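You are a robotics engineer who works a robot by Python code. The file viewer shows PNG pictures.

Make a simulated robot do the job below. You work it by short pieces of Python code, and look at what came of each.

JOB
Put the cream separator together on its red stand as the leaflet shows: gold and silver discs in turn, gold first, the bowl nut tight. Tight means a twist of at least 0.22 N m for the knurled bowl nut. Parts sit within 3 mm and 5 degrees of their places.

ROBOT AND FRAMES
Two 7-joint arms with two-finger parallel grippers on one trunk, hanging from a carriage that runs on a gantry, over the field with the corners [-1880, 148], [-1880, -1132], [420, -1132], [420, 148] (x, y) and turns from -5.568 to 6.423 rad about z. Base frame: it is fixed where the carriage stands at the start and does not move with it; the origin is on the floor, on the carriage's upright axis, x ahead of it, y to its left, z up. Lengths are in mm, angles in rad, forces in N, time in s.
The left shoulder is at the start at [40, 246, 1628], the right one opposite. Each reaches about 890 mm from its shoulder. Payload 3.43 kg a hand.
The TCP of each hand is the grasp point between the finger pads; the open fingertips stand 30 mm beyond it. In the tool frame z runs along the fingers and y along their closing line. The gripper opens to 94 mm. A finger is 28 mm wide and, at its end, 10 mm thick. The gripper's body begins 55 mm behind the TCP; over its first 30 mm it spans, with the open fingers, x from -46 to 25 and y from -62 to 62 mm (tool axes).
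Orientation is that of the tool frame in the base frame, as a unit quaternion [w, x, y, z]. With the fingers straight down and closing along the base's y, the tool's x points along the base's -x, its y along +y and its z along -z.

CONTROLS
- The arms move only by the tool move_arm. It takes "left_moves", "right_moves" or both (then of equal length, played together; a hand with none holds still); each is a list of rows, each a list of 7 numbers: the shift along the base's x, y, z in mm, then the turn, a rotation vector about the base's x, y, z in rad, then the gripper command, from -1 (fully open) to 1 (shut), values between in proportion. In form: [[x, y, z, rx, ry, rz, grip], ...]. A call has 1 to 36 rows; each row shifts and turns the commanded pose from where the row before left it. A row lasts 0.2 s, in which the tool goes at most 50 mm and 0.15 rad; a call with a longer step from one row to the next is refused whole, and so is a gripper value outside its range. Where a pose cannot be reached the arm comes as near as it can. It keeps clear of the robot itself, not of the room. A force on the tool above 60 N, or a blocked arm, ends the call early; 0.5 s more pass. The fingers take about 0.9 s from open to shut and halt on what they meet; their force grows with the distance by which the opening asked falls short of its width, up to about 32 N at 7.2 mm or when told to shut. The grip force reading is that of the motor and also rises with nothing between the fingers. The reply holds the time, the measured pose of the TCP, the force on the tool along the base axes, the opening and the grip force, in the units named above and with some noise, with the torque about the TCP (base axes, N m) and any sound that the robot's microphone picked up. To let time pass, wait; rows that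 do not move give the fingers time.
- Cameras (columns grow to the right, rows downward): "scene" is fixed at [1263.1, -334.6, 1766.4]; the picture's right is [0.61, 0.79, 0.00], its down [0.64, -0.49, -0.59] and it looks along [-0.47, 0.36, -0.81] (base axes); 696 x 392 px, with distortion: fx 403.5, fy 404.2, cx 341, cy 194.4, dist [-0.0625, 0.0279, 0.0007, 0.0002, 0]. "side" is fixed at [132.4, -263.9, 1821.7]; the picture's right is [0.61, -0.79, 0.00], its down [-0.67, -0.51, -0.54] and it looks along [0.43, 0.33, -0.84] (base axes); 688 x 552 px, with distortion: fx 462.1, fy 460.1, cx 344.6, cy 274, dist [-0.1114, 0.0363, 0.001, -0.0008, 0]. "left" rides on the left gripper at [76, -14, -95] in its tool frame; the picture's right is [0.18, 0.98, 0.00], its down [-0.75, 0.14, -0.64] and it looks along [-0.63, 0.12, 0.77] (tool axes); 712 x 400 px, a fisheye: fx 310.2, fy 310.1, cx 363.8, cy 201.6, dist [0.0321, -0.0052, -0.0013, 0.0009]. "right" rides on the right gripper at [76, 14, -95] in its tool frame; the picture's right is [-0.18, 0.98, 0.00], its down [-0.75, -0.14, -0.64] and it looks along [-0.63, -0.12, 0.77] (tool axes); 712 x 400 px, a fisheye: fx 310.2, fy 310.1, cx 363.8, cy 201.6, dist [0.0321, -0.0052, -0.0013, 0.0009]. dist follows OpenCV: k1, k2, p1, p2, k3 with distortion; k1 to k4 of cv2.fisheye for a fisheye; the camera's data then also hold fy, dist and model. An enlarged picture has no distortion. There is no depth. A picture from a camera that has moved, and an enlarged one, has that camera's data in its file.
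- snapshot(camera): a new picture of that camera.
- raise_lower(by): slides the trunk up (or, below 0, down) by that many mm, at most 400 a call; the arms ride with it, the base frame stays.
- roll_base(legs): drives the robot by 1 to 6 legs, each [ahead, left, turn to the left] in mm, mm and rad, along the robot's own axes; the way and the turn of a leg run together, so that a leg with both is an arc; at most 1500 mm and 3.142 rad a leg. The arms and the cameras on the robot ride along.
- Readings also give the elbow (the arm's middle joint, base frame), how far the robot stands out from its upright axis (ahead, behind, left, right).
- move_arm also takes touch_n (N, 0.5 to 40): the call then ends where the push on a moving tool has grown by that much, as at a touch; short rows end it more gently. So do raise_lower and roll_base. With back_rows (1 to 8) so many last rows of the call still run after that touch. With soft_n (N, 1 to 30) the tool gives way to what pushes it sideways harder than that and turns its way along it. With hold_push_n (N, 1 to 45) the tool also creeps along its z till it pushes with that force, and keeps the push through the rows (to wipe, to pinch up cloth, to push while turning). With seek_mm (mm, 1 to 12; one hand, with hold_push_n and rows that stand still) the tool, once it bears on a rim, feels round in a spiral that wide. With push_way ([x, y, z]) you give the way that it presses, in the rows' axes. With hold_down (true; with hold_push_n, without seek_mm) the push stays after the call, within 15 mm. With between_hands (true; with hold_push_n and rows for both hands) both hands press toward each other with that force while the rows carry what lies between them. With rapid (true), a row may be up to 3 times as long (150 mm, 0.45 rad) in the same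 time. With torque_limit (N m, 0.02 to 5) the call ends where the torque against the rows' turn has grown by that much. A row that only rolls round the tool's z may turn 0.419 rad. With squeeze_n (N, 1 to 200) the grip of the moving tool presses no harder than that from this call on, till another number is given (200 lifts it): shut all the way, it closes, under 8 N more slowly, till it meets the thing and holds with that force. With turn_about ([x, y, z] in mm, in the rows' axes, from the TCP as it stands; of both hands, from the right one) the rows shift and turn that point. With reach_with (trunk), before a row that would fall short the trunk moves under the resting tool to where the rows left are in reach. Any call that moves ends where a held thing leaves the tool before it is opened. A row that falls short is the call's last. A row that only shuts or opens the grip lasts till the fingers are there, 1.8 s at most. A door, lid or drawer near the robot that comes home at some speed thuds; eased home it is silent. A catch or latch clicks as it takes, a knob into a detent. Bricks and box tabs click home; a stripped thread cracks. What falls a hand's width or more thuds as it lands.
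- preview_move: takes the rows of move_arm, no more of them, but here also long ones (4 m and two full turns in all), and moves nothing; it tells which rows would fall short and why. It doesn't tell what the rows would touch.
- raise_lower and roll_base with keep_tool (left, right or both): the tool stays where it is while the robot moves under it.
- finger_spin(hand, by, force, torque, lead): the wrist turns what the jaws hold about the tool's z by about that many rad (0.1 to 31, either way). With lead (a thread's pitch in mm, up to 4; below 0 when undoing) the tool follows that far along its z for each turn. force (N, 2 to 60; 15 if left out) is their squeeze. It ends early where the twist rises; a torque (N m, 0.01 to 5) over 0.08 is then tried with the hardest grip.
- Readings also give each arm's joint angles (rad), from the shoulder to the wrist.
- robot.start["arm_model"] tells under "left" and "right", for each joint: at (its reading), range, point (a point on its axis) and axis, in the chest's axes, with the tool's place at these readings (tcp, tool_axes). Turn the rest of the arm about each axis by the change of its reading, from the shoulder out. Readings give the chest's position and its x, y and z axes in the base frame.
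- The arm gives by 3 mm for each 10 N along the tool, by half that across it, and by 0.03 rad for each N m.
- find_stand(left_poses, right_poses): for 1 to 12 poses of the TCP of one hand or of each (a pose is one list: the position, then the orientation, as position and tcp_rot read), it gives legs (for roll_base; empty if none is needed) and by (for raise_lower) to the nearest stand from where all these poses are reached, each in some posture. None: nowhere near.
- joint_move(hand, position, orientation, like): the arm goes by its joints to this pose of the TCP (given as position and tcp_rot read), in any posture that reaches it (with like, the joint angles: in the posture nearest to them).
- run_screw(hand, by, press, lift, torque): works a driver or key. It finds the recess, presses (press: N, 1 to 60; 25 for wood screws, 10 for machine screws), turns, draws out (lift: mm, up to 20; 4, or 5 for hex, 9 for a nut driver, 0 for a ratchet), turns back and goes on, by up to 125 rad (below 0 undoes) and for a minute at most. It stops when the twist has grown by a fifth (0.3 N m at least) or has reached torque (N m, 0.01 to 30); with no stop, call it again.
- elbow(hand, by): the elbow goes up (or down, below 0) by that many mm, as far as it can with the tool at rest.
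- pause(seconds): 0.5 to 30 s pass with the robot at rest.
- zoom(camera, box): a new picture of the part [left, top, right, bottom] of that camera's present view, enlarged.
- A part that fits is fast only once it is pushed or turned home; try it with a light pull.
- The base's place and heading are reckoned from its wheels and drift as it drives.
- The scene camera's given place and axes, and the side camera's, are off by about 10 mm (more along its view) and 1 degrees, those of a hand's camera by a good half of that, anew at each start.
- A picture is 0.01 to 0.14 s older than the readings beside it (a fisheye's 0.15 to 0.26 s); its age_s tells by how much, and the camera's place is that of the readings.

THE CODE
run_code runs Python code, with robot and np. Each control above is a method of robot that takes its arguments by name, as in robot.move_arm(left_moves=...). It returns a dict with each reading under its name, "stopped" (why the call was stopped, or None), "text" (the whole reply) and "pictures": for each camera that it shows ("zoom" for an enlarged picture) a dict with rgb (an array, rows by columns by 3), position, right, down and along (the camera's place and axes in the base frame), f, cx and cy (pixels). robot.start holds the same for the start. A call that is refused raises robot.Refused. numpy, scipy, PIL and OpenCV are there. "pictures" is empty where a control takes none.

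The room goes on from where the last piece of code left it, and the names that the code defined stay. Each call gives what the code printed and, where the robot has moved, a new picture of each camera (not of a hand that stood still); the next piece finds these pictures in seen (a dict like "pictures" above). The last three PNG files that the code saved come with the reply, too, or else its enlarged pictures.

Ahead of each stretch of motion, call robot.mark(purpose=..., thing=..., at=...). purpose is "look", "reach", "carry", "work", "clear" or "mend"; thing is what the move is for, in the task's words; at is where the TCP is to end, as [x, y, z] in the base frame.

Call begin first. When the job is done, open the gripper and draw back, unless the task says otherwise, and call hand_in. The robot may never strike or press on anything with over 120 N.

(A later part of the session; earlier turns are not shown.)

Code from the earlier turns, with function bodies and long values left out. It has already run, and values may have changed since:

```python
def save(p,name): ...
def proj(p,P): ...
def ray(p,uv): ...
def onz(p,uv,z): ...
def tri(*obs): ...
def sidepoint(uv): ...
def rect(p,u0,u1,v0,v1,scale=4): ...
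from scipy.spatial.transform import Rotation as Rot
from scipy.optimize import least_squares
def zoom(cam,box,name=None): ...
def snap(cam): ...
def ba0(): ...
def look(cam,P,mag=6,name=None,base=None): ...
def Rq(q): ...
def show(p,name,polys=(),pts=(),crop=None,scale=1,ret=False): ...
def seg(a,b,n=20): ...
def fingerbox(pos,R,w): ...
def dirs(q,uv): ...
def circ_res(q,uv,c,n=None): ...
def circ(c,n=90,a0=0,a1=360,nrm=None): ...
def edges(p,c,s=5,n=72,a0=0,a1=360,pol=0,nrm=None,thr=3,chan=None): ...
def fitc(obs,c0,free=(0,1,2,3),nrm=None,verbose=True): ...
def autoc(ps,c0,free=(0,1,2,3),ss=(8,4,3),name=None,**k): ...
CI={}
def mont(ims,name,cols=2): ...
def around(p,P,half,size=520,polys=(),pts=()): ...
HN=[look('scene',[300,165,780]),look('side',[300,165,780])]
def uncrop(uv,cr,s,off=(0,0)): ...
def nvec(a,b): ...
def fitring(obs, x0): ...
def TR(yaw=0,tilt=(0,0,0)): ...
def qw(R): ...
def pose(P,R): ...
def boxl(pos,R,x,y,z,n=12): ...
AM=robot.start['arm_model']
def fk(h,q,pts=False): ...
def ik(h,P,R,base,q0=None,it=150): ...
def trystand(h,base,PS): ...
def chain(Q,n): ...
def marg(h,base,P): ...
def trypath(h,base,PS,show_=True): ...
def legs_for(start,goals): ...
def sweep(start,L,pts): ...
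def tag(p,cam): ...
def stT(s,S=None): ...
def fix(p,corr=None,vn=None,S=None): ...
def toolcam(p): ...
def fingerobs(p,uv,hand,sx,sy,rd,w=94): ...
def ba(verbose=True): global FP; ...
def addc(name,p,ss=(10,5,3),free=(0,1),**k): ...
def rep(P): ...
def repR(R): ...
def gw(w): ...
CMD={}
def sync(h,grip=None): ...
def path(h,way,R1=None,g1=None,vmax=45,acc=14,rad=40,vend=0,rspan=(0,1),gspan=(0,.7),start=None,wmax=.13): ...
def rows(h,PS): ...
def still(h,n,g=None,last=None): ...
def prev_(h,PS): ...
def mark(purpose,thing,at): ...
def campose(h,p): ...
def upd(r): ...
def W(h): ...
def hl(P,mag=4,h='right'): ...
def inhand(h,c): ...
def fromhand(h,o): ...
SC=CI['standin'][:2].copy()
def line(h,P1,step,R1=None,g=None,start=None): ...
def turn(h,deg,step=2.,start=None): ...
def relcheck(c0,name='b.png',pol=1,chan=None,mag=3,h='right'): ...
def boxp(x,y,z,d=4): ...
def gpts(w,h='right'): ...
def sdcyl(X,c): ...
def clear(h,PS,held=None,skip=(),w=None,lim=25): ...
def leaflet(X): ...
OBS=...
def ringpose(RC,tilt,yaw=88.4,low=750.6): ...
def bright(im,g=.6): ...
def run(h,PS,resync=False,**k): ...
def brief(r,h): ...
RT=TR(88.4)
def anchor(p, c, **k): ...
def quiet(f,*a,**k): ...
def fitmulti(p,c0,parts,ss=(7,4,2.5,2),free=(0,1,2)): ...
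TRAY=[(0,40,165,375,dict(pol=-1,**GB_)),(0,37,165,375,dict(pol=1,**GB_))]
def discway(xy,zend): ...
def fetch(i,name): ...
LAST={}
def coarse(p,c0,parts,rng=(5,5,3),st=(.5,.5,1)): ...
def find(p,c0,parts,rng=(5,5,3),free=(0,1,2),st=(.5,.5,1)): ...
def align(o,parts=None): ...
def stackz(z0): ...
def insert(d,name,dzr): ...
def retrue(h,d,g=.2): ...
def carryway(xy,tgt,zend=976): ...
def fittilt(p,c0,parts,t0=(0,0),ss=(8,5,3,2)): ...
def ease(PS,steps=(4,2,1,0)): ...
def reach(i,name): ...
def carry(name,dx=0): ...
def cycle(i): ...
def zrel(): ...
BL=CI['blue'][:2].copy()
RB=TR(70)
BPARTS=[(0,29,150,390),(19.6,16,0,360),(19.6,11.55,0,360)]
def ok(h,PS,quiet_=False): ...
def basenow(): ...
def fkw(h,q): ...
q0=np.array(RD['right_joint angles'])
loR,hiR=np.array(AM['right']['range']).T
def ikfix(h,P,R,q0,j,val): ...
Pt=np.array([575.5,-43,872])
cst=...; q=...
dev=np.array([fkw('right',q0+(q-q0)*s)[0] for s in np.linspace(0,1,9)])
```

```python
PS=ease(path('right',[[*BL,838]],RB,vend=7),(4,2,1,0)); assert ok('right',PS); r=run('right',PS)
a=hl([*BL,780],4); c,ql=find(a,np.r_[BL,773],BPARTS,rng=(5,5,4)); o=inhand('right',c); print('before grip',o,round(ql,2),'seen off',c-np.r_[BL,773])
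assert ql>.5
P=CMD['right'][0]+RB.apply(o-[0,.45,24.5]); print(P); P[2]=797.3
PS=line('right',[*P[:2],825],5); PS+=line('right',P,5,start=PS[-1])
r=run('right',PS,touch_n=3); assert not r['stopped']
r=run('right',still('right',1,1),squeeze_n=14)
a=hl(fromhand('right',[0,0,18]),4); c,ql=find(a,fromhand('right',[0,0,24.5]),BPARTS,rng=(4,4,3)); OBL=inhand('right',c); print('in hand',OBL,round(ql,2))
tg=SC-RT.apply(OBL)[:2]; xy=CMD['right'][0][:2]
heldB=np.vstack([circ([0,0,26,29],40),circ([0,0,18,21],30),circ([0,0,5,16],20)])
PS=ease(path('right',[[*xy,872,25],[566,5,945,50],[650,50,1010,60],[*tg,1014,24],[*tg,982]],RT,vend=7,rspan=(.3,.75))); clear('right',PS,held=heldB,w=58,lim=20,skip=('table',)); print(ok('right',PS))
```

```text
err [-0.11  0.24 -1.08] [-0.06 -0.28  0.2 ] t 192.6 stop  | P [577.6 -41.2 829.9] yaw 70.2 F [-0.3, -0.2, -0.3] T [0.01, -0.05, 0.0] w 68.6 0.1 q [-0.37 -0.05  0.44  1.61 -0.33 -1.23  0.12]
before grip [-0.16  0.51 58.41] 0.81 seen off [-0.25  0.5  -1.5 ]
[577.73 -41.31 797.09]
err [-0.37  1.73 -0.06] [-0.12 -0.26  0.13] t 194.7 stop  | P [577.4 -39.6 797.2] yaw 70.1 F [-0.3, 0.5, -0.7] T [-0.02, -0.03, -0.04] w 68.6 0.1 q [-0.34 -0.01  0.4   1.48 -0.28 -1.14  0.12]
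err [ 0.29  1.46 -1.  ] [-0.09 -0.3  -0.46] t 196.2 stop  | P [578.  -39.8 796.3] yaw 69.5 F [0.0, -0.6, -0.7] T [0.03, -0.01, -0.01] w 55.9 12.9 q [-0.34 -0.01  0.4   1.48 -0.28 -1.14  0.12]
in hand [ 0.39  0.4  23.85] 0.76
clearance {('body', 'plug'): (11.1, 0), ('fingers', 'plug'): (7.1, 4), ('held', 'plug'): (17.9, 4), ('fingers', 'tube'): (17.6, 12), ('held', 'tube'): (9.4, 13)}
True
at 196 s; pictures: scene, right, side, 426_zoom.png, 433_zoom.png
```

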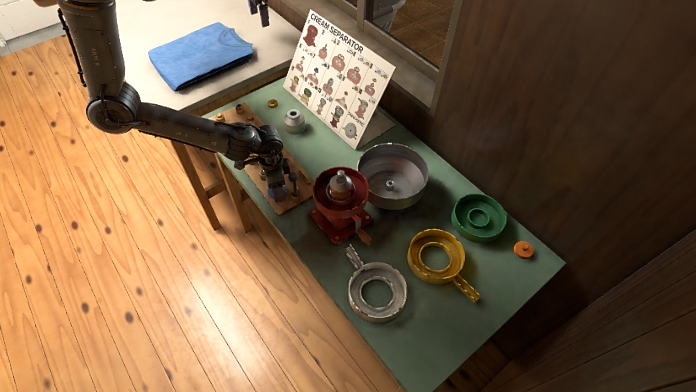

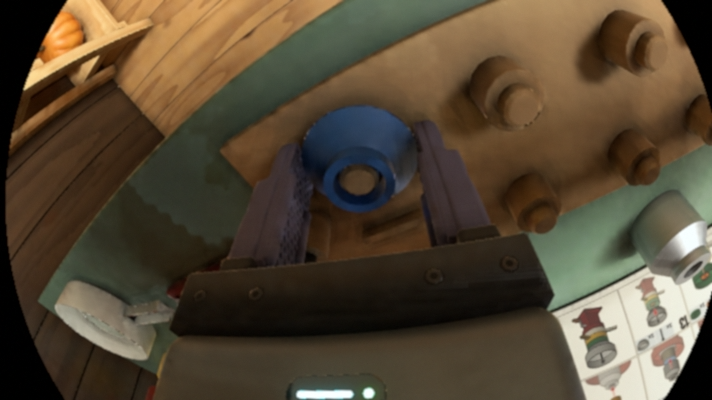

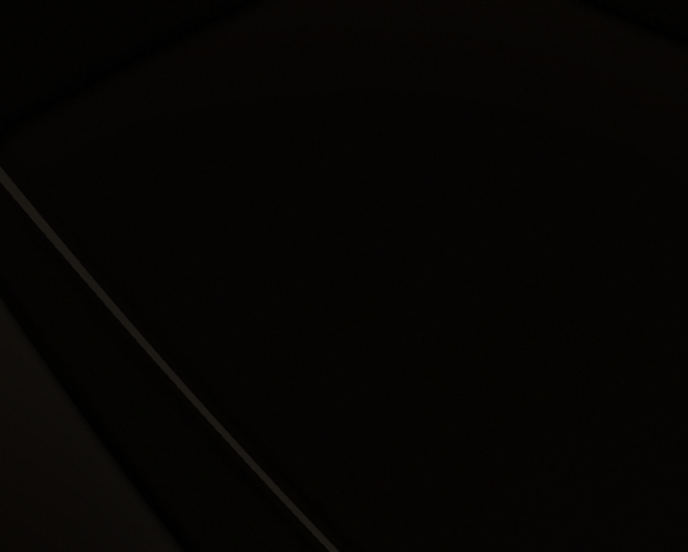

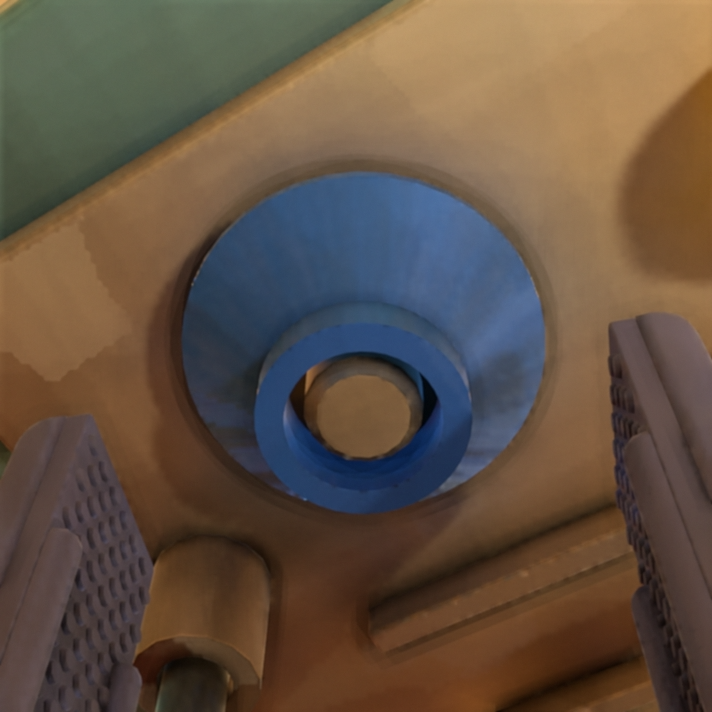

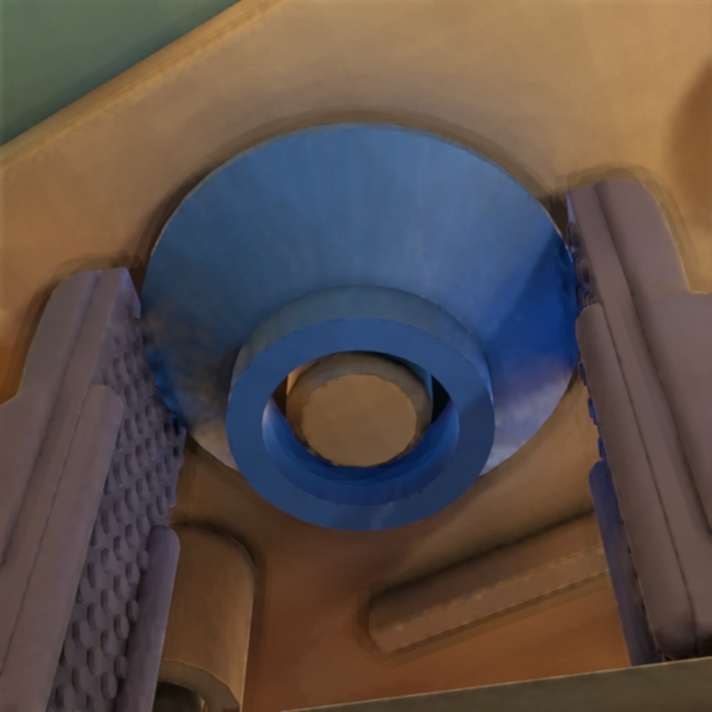

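```python
PS=ease(path('right',[[*xy,868,25],[555,0,945,50],[650,55,1010,60],[*tg,1014,24],[*tg,982]],RT,vend=7,rspan=(.3,.75))); clear('right',PS,held=heldB,w=58,lim=20,skip=('table',)); assert ok('right',PS)
mark('carry','blue top disc',[*SC,zrel()]); r=run('right',PS)
d,ql,dzr=align(OBL,BPARTS); mont([LAST['a']],'b.png',1)
```

```text
clearance {('body', 'plug'): (11.1, 0), ('fingers', 'plug'): (12.6, 4), ('fingers', 'tube'): (17.6, 12), ('held', 'tube'): (9.4, 13)}
err [ 0.62  1.14 -0.48] [-0.2   0.06 -0.13] t 200.2 stop  | P [760.7  64.4 974.5] yaw 88.3 F [0.0, 0.1, -0.3] T [0.01, 0.01, -0.03] w 55.9 12.2 q [ 0.12  0.09  0.79  1.52 -0.26 -1.68 -0.61]
tray [758.7   63.51 884.33] 0.96 part [760.39  64.1  950.55] 0.81 in hand [ 0.22  0.25 23.98] rel [1.69 0.6 ]
at 200 s; pictures: scene, right, side, b.png
```

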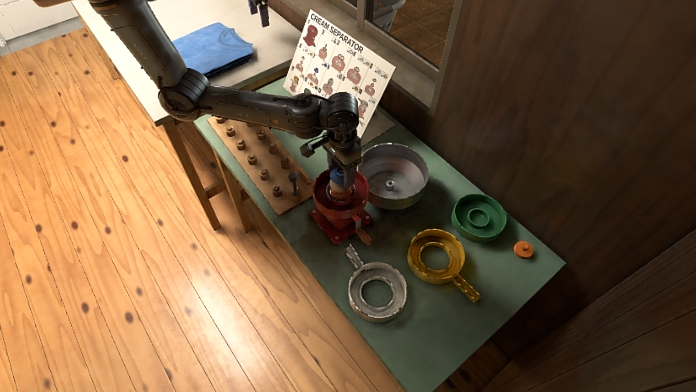

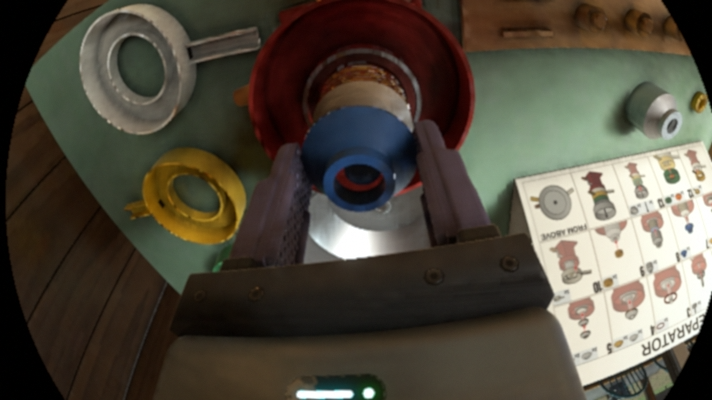

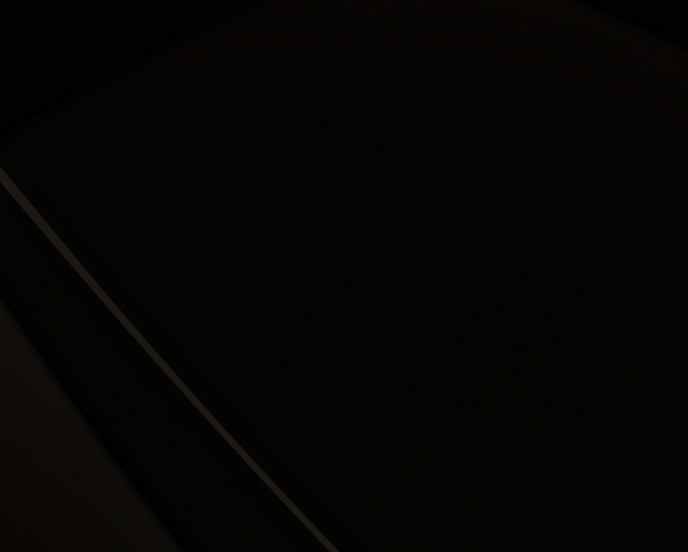

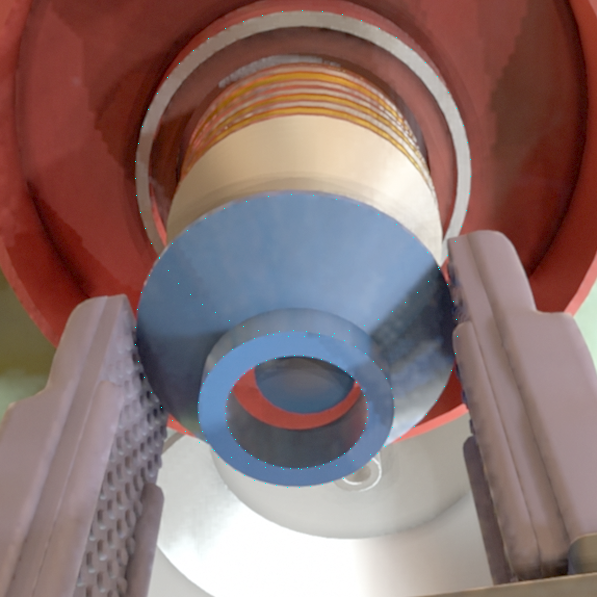

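```python
P=CMD['right'][0]+[-d[0]*.95,-d[1]*.95,-4]; z=zrel()
PS=line('right',P,5); PS+=line('right',[*P[:2],z],4,start=PS[-1]); r=run('right',PS,touch_n=3.5)
assert CMD['right'][0][2]<z+2.5,'stopped early'
mark('clear','blue top disc',[*SC,1005]); r=run('right',still('right',2,gw(66)))
a=hl([*SC,925],3.2); T,q1=find(a,np.r_[SC,885],[(dz,r_,205,335,k) for dz,r_,_,_,k in TRAY],rng=(3,3,3))
BP2=[(0,29,170,370),(19.6,16,160,380),(19.6,11.55,190,350)]
c,q2=find(a,np.r_[T[:2],920.5],BP2,rng=(1,1,6),st=(.5,.5,.5)); print('blue rim z',c[2]-T[2]+885,c[:2]-T[:2],q1,q2)
a2=hl([*SC,952],6); dz=T[2]-885
L=[circ([*T[:2],z_+dz,r_],30,180,360) for z_,r_ in((946,10.8),(948,9),(958,9))]
mont([bright(quiet(around,a,[*SC,925],50,700,[circ([*c[:2],c[2]+p_[0],p_[1]],50) for p_ in BP2])),bright(quiet(around,a2,[*SC,950],20,900,L))],'b.png')
```

```text
err [-0.45  0.45  0.88] [-0.1  -0.04 -0.18] t 202.1 stop  | P [758.3  63.2 949.9] yaw 88.2 F [0.6, 0.1, 2.6] T [-0.01, -0.04, -0.02] w 55.9 12.4 q [ 0.11  0.1   0.78  1.46 -0.26 -1.6  -0.6 ]
err [-0.32 -0.6  -0.46] [-0.06 -0.06 -0.25] t 202.9 stop  | P [758.4  62.2 948.5] yaw 88.1 F [-0.5, -0.6, 0.5] T [-0.03, -0.01, -0.01] w 66.0 0.1 q [ 0.11  0.1   0.78  1.46 -0.26 -1.6  -0.6 ]
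blue rim z 921.2264479014104 [-0.45  0.11] 0.9833333333333333 0.7666666666666667
at 203 s; pictures: scene, right, side, b.png
```

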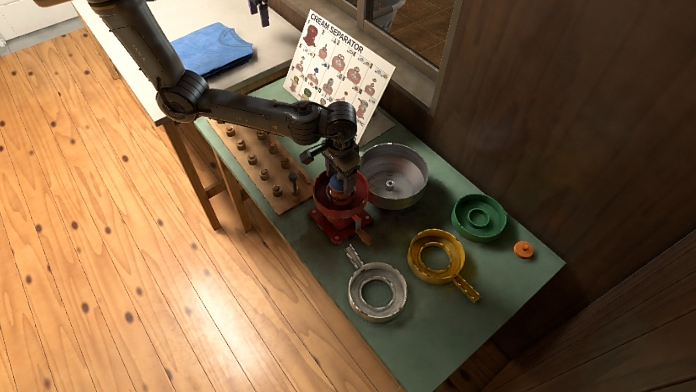

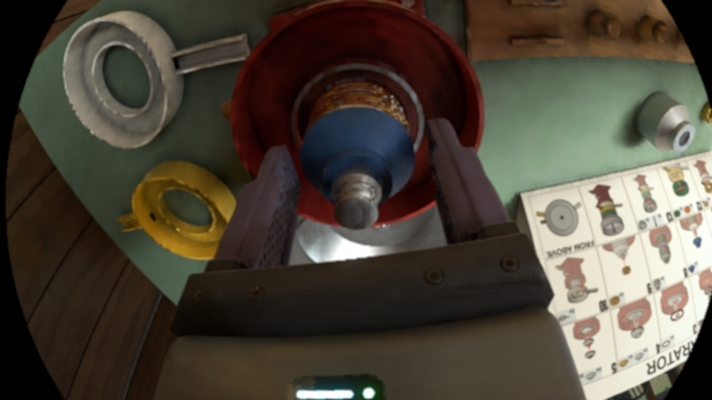

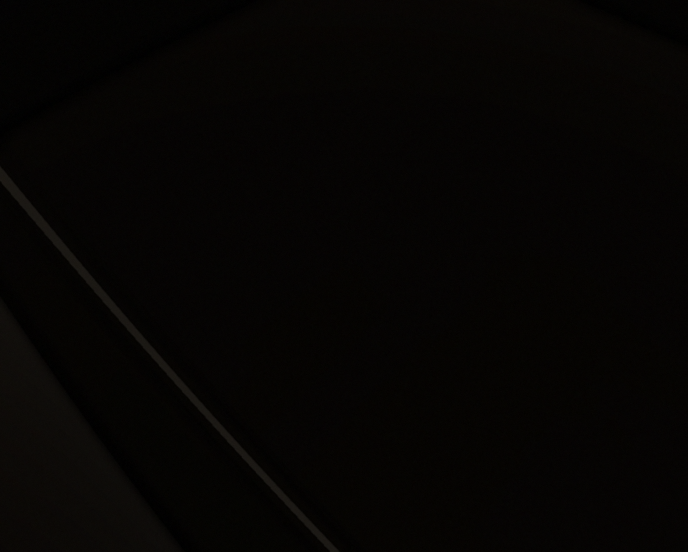

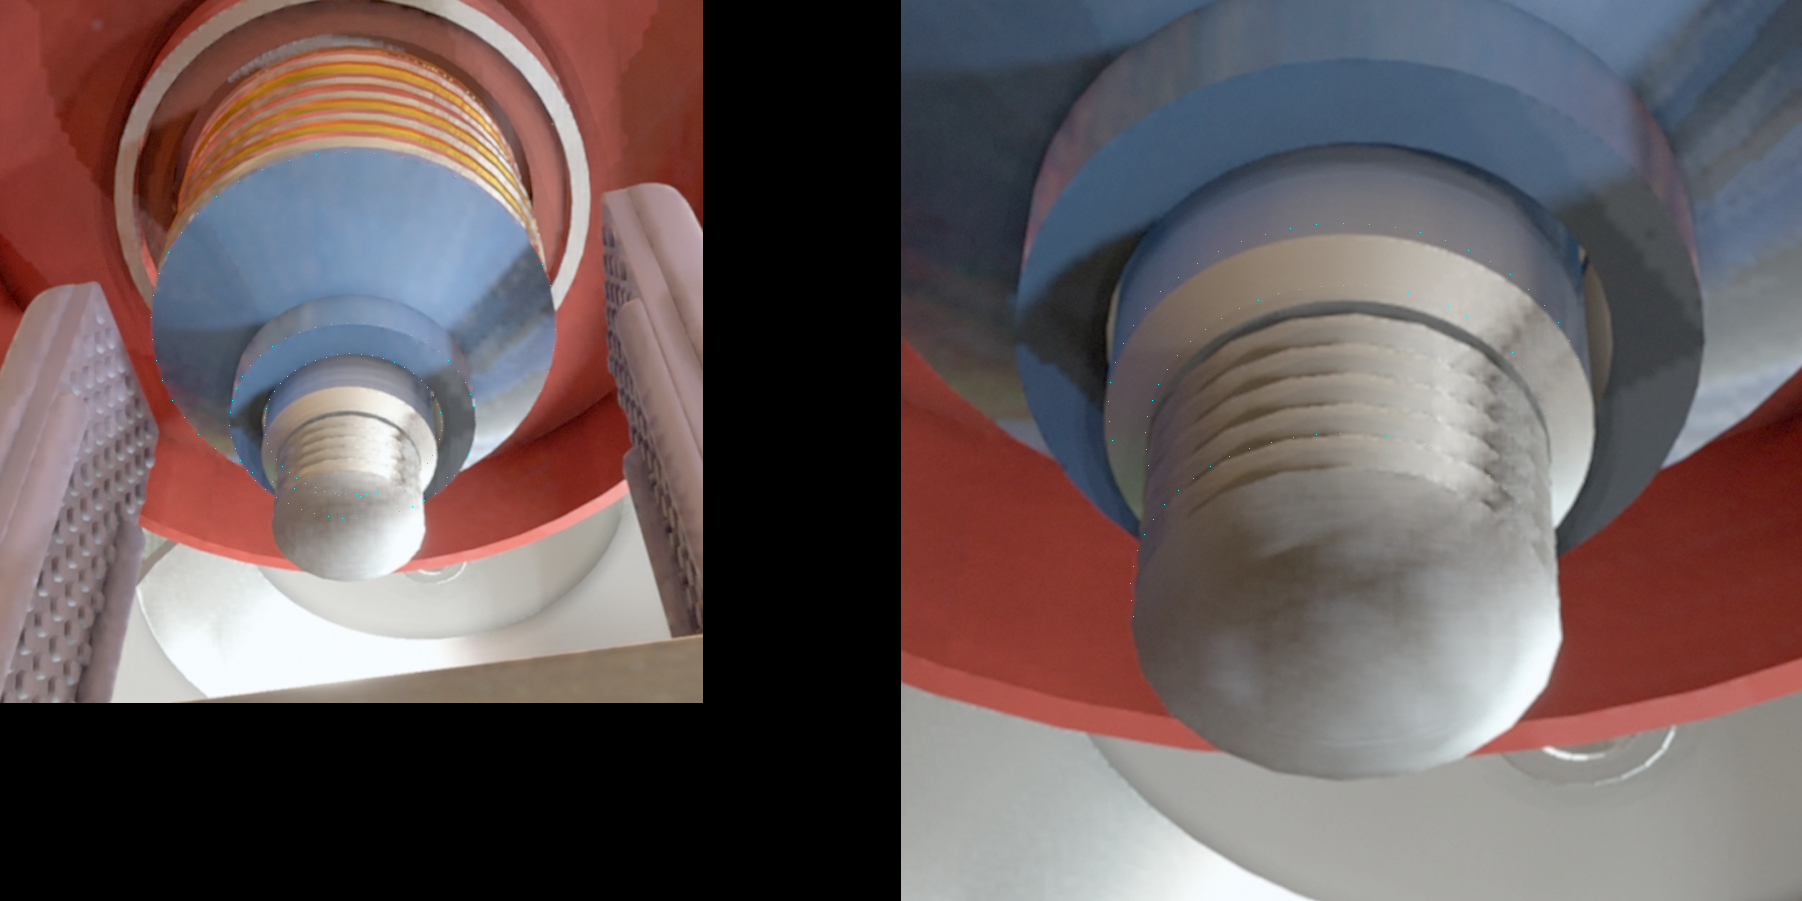

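```python
HD=CI['hoodhole'][:2].copy()
cH=autoc(HN,[*HD,815.6,22],free=(3,),ss=(6,3))
HPARTS=[(0,11.57,0,360),(0,float(cH[3]),0,360),(-24.1,35.6,170,370)]
P=CMD['right'][0]
PS=ease(path('right',[[*P[:2],1022,30],[620,105,1005,80],[*(HD+[6,-2]),905,60],[*HD,868]],RT,gw(84),gspan=(0.15,1),vend=7),(4,2,1)); clear('right',PS,lim=20,skip=('tray',)); assert ok('right',PS+line('right',[*HD,800],10,start=PS[-1]))
mark('reach','bowl hood',[*HD,800]); r=run('right',PS)
a=hl([*HD,800],3.5); c,ql=find(a,np.r_[HD,815.6],HPARTS,rng=(5,5,4)); o=inhand('right',c); print('before grip',o,round(ql,2),'seen off',c-np.r_[HD,815.6])
b=look('scene',[*HD,800])
mont([bright(show(a,None,[circ([*c[:2],c[2]+p_[0],p_[1]],50) for p_ in HPARTS],ret=True)),show(b,None,[circ([*HD,791.5,35.6],50)],ret=True)],'b.png')
```

```text
circle [366.48 164.29 815.6   21.51] [('scene', 72, 0.52), ('side', 59, 0.25)]
clearance {('fingers', 'hood'): (16.1, 18)}
err [-0.7  1.6 -0.3] [-0.04 -0.15 -0.13] t 207.0 stop  | P [365.8 165.9 860.7] yaw 88.3 F [-0.2, 0.5, -0.4] T [-0.03, 0.0, 0.01] w 84.2 0.1 q [ 0.07 -0.02 -0.27  1.3  -0.01 -1.37  0.21]
before grip [ 1.53 -0.71 46.28] 0.97 seen off [ 0.08  0.02 -1.18]
at 207 s; pictures: scene, right, side, b.png
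```

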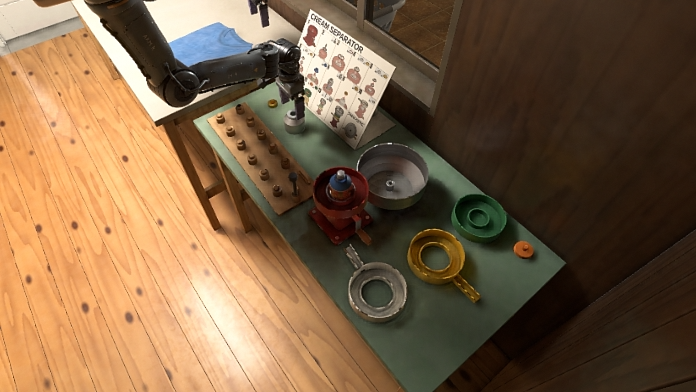

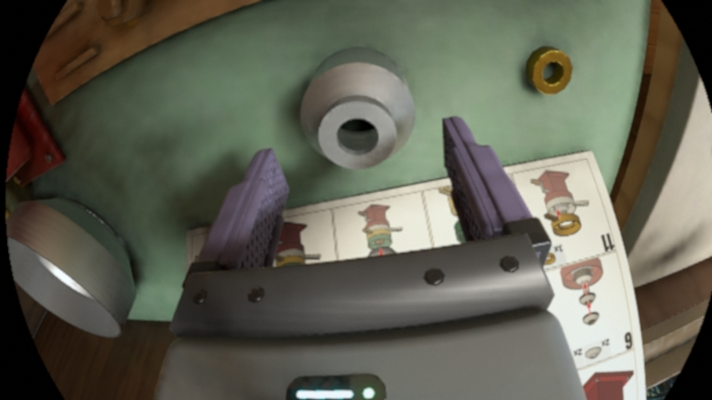

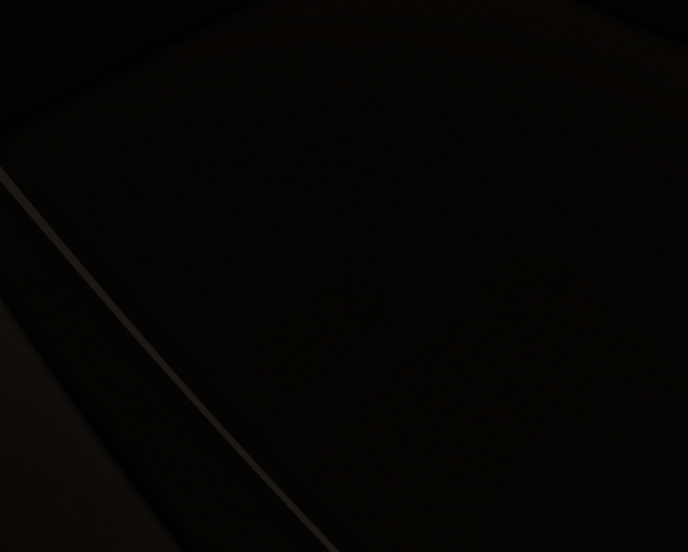

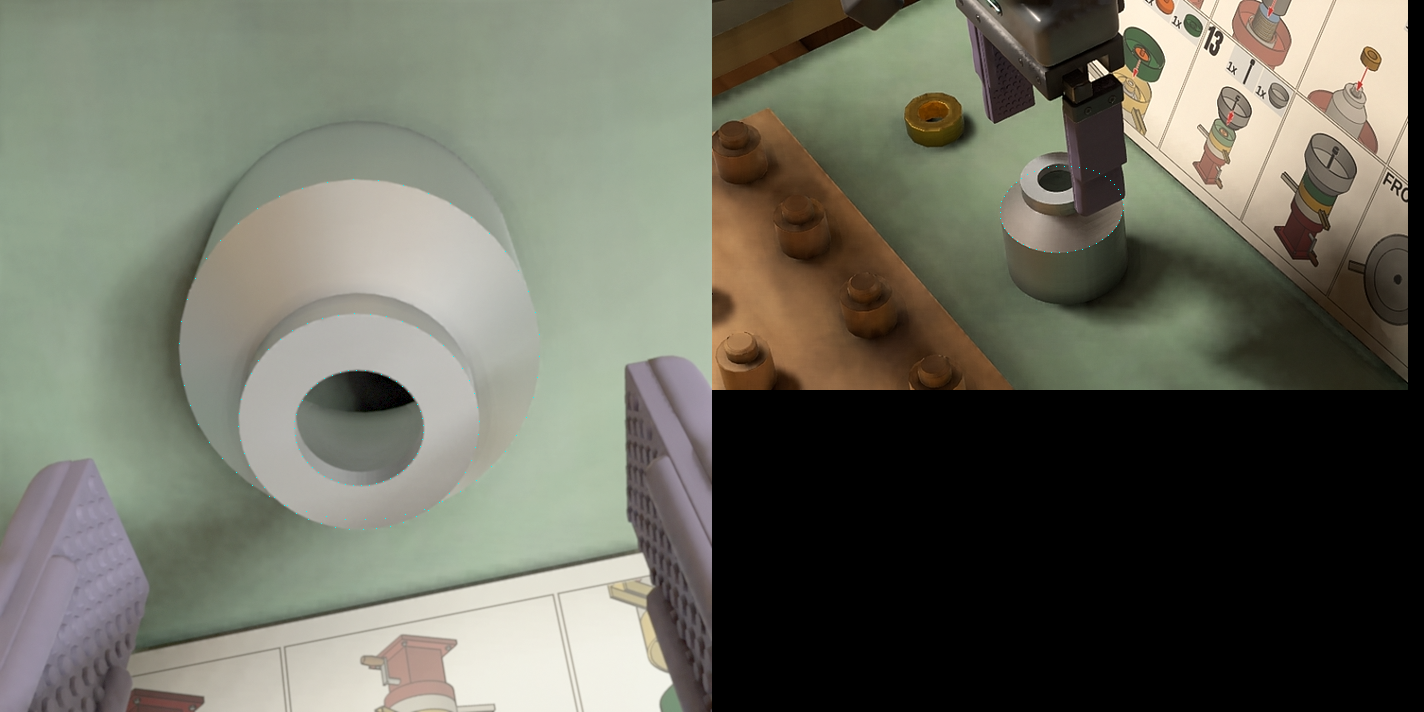

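```python
NUTV=hl([220,164,758],6)
P=CMD['right'][0]+RT.apply(o-[0,.45,0]); P[2]=801
PS=path('right',[[*P[:2],P[2]+30,15],P],RT); PS+=still('right',1,1,PS[-1]); r=run('right',PS,squeeze_n=25)
assert 68<r['right_gripper_width']<72.5
a=hl(fromhand('right',[0,0,0]),3); c,ql=find(a,fromhand('right',[0,.4,-14.6]),HPARTS,rng=(3,3,3)); OH=inhand('right',c); print('in hand',OH,round(ql,2)); assert ql>.5
tg=SC-RT.apply(OH)[:2]; xy=CMD['right'][0][:2]
heldH=np.vstack([circ([0,0,51.4,35.6],40),circ([0,0,30,35.6],40)])
OBS.pop('hood'); OBS['stack']=(*SC,880,921,29.5); OBS['blue']=(*SC,921,941,17)
PS=ease(path('right',[[*xy,880,40],[560,115,1030,90],[*tg,1034,22],[*tg,990]],RT,vend=7,vmax=42)); clear('right',PS,held=heldH,w=71,lim=20,skip=('table',)); assert ok('right',PS)
mark('carry','bowl hood',[*SC,934]); r=run('right',PS)
a=hl([*SC,945],2.6); T,q1=find(a,np.r_[SC,885],[(dz,r_,215,325,k) for dz,r_,_,_,k in TRAY]+[(9.2,71.8,150,390)],rng=(4,4,3)); c,q2=find(a,fromhand('right',OH),HPARTS,rng=(2,2,2))
d=c[:2]-T[:2]; print('tray',T,q1,'hood',c,q2,inhand('right',c),'rel',d)
b=look('scene',[*SC,950])
L=[circ([*c[:2],c[2]+p_[0],p_[1]],50) for p_ in HPARTS]+[circ([*T,40],60),circ([*T[:2],T[2]+9.2,71.8],90)]
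mont([bright(show(a,None,L,ret=True)),bright(quiet(around,b,[*SC,945],80,700,[circ([*SC,c[2]-66-T[2]+885,35.6],60)]))],'b.png')
```

```text
err [0.02 0.   0.04] [ 0.06 -0.2  -0.16] t 209.1 stop  | P [367.6 162.7 801. ] yaw 88.2 F [0.3, 0.6, 0.5] T [0.0, -0.06, 0.03] w 70.6 24.8 q [ 0.14 -0.03 -0.27  1.03 -0.01 -1.18  0.2 ]
in hand [ -2.22   0.28 -14.35] 0.97
clearance {('held', 'blue'): (16.4, 20), ('held', 'stack'): (11.3, 20)}
err [-1.11  1.41 -0.5 ] [-0.04 -0.17 -0.13] t 215.8 stop  | P [758.8  62.1 982.5] yaw 88.3 F [0.3, 0.0, -2.0] T [0.0, 0.01, -0.02] w 70.6 24.3 q [ 0.76  1.29 -1.34  1.46 -1.   -0.14  1.59]
tray [759.62  63.61 883.83] 0.95 hood [758.5   64.5  996.74] 0.8666666666666667 [ -2.41   0.29 -14.24] rel [-1.12  0.88]
at 216 s; pictures: scene, right, side, b.png
```

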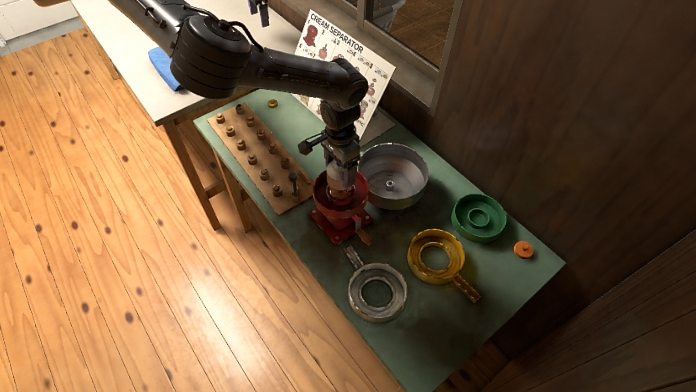

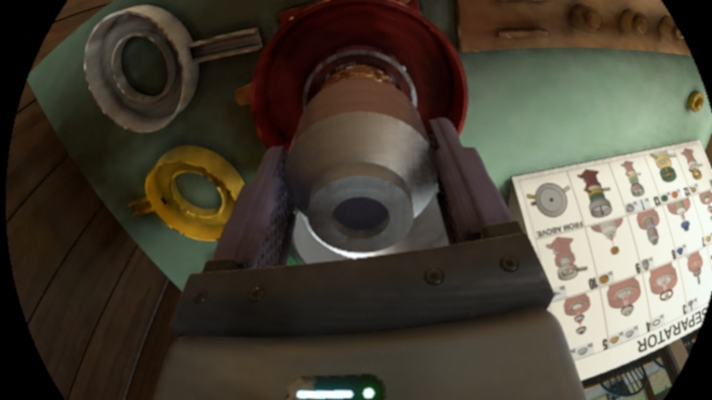

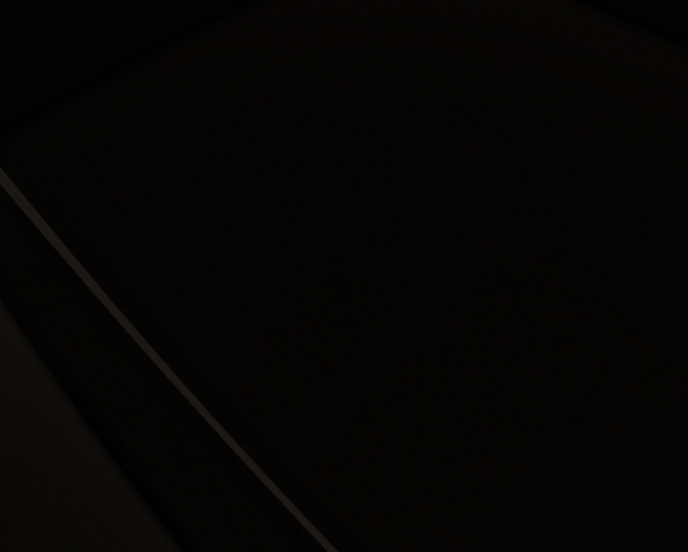

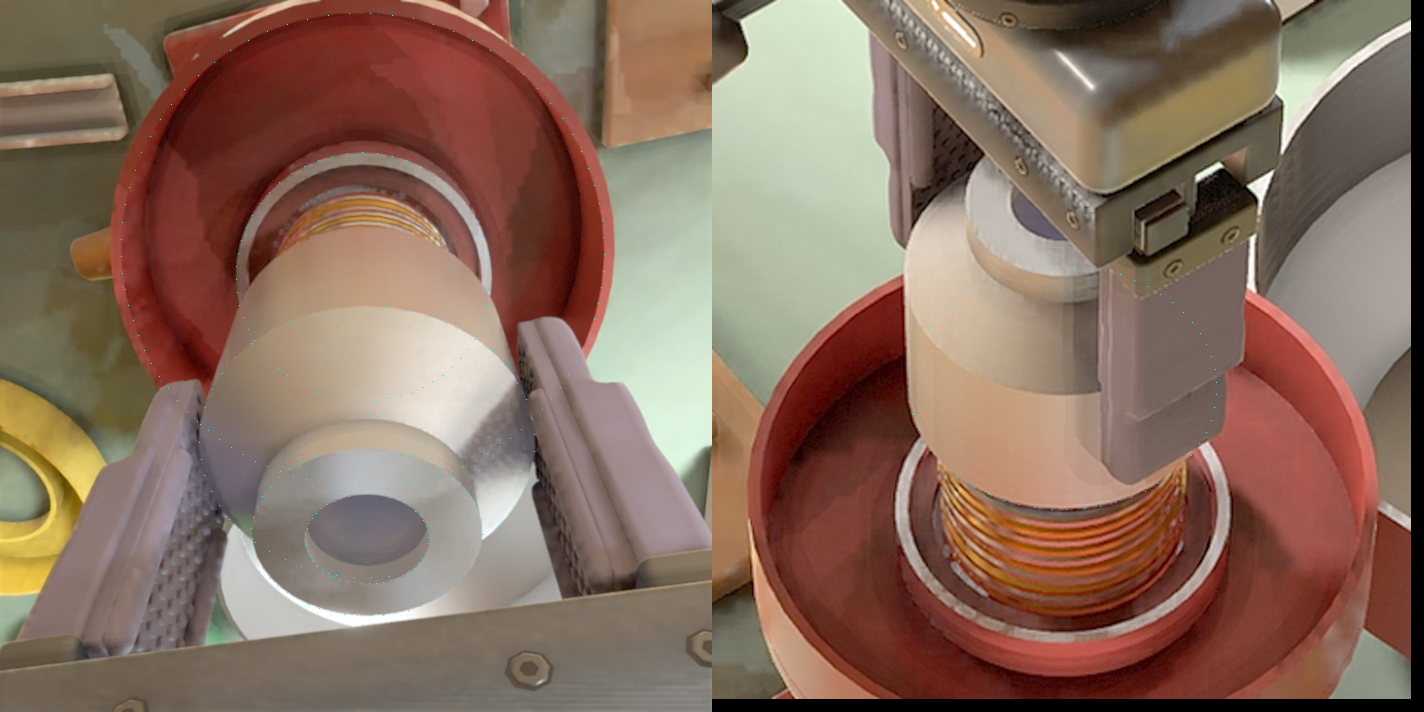

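```python
P=CMD['right'][0]+[-d[0],-d[1],-5]
PS=line('right',P,5); PS+=line('right',[*P[:2],944],5,start=PS[-1]); PS+=line('right',[*P[:2],930],2.8,start=PS[-1]); assert ok('right',PS)
r=run('right',PS,touch_n=6); print(CMD['right'][0])
def hoodlook():
    a=hl([*SC,920],2.6); T,q1=find(a,np.r_[SC,885],[(dz,r_,215,325,k) for dz,r_,_,_,k in TRAY[:1]]+[(9.2,71.8,150,390)],rng=(4,4,3)); c,q2=find(a,fromhand('right',OH),HPARTS,rng=(2,2,3))
    print('tray',T,q1,'hood',c,q2,inhand('right',c),'rel',c[:2]-T[:2],'top z',c[2]-T[2]+885)
    b=look('scene',[*SC,920])
    L=[circ([*c[:2],c[2]+p_[0],p_[1]],50) for p_ in HPARTS]+[circ([*T,40],60),circ([*T[:2],T[2]+9.2,71.8],90)]
    mont([bright(show(a,None,L,ret=True)),bright(quiet(around,b,[*SC,915],70,700))],'b.png')
hoodlook()
```

```text
err [-0.56  0.51  4.86] [ 0.08 -0.19 -0.07] t 219.1 stop stopped in row 14 (right hand): the force on the tool changed by as much as was asked; the commanded pose now  | P [760.4  60.3 934.9] yaw 88.3 F [-0.4, -0.1, 1.1] T [0.03, 0.02, 0.02] w 70.6 24.5 q [ 0.7   1.2  -1.36  1.32 -0.9  -0.13  1.53]
[760.99  59.77 934.86]
tray [759.66  62.82 885.38] 0.7333333333333333 hood [760.14  62.62 949.18] 0.8222222222222222 [ -2.35   0.31 -14.32] rel [ 0.48 -0.2 ] top z 948.8056678397369
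at 219 s; pictures: scene, right, side, b.png
```

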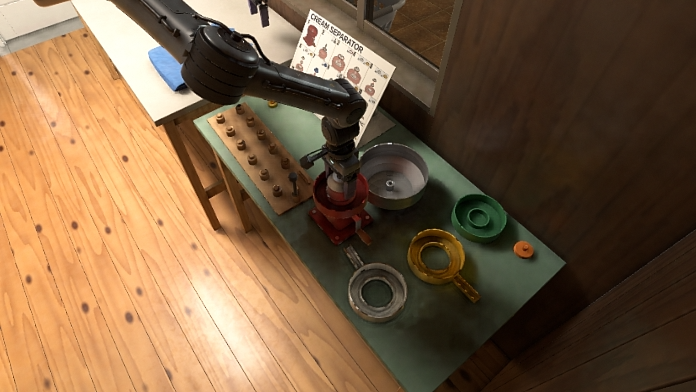

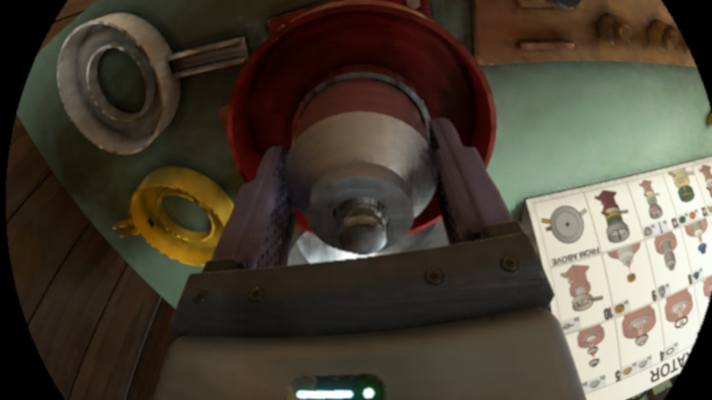

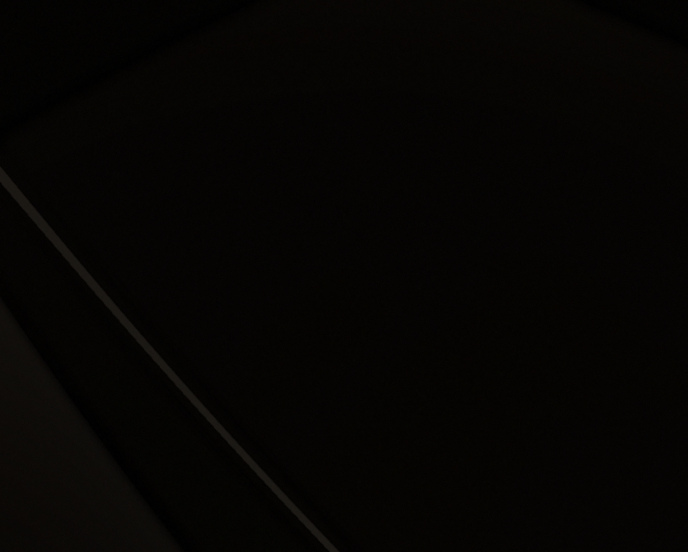

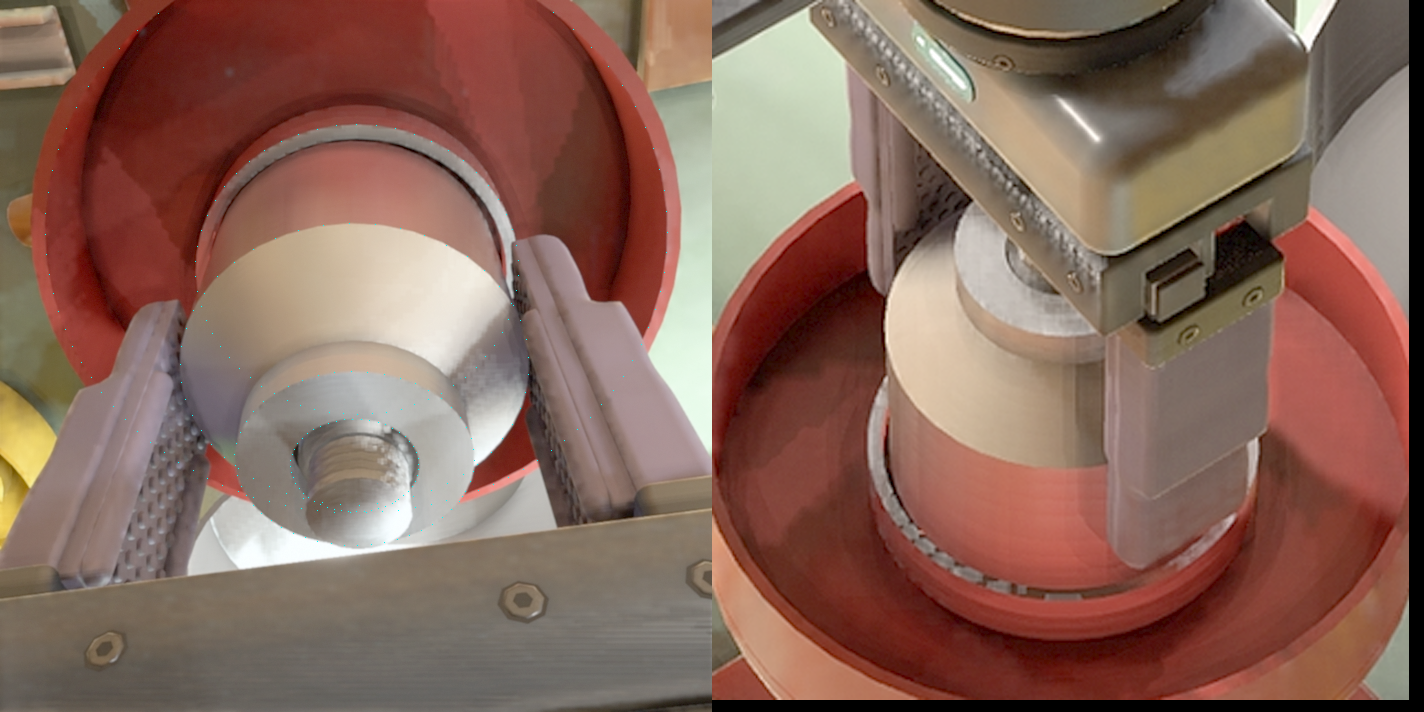

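```python
V=uncrop([(617,783),(648,703),(714,640),(800,608),(880,628),(940,688),(950,765),(920,848),(853,910),(772,937),(690,918),(633,862)],(153,368),3.76,(523,525))
Pv=np.array([onz(fix(HN[1]),v,763.3) for v in V]); cN=Pv.mean(0); an=np.degrees(np.arctan2(*(Pv-cN)[:,1::-1].T)); print(cN,np.linalg.norm(Pv-cN,axis=1),an%30)
va=np.degrees(np.angle(np.exp(1j*np.radians(an*12)).mean()))/12; print('vertex angle',va)
def poly(c,r,va,n=12):
    A=np.radians(va+np.arange(n+1)*360/n); Q=np.array(c[:3])+np.stack([r*np.cos(A),r*np.sin(A),0*A],1); return np.vstack([seg(a_,b_,5) for a_,b_ in zip(Q,Q[1:])])
mont([bright(quiet(around,NUTV,[220,164,758],30,700,[poly(cN,17.5,va),poly(cN,9.7,va),poly(cN-[0,0,13.5],17.5,va)]))],'b.png',1)
```

```text
[220.26 163.17 763.3 ] [17.92 17.63 17.6  18.23 17.91 18.06 17.66 17.58 17.49 17.72 17.54 17.73] [10.78 11.49 11.   10.3  10.67  8.68 10.44 10.02  9.74 11.03 10.58 10.27]
vertex angle 10.418535967775197
at 219 s; pictures: b.png
```

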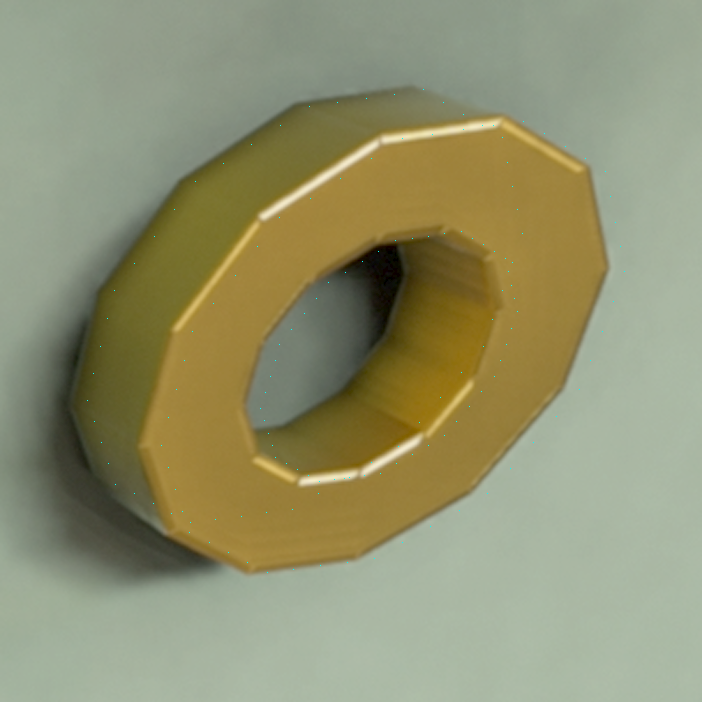

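```python
RN=TR(85.4); NC=cN[:2].copy(); OBS['hoodon']=(*SC,882,925,35.8); OBS['neck']=(*SC,925,949,28)
P=CMD['right'][0]; PS0=still('right',1,gw(82))
PS=ease(path('right',[[*P[:2],1024,30],[600,105,1005,90],[*(NC+[10,-3]),870,70],[*NC,822]],RN,gw(50),gspan=(0.25,1),vend=7,start=PS0[-1]),(4,2,1,0)); clear('right',PS0+PS,lim=20,skip=('tray',))
if ok('right',PS0+PS+line('right',[*NC,782],17,start=PS[-1])):
    mark('clear','bowl hood',[*SC,1005]); r=run('right',PS0)
    mark('reach','bowl nut',[*NC,782]); r=run('right',PS)
    NP=[(0,17.4,0,360),(0,9.6,0,360)]
    a=hl([*NC,758],6); c=coarse(a,np.r_[NC,763.3],NP,rng=(5,5,3)); print(c,inhand('right',c))
    mont([bright(quiet(around,a,[*NC,758],30,800,[poly(c,17.9,va),poly(c,9.8,va),poly(c-[0,0,13.7],17.9,va)])),bright(look('scene',[*SC,920])['rgb'])],'b.png')
```

```text
clearance {('fingers', 'stand'): (19.8, 0), ('fingers', 'stack'): (10.1, 0), ('fingers', 'hoodon'): (3.8, 0), ('fingers', 'neck'): (11.6, 2)}
err [-0.64 -0.39 -0.19] [ 0.03 -0.13 -0.09] t 219.9 stop  | P [760.4  59.4 934.7] yaw 88.3 F [0.2, -0.1, 0.0] T [-0.02, -0.02, -0.02] w 81.7 0.0 q [ 0.7   1.2  -1.36  1.32 -0.9  -0.13  1.53]
err [ 1.3  -0.41  0.45] [-0.1   0.08  0.01] t 224.8 stop  | P [221.6 162.8 815.4] yaw 85.4 F [1.2, -0.6, 0.5] T [0.01, -0.01, 0.03] w 49.7 0.0 q [ 0.73 -0.07 -1.5   0.63 -0.89 -0.55  2.02]
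[221.26 164.17 761.3 ] [-1.48  0.35 54.15]
at 225 s; pictures: scene, right, side, b.png
```

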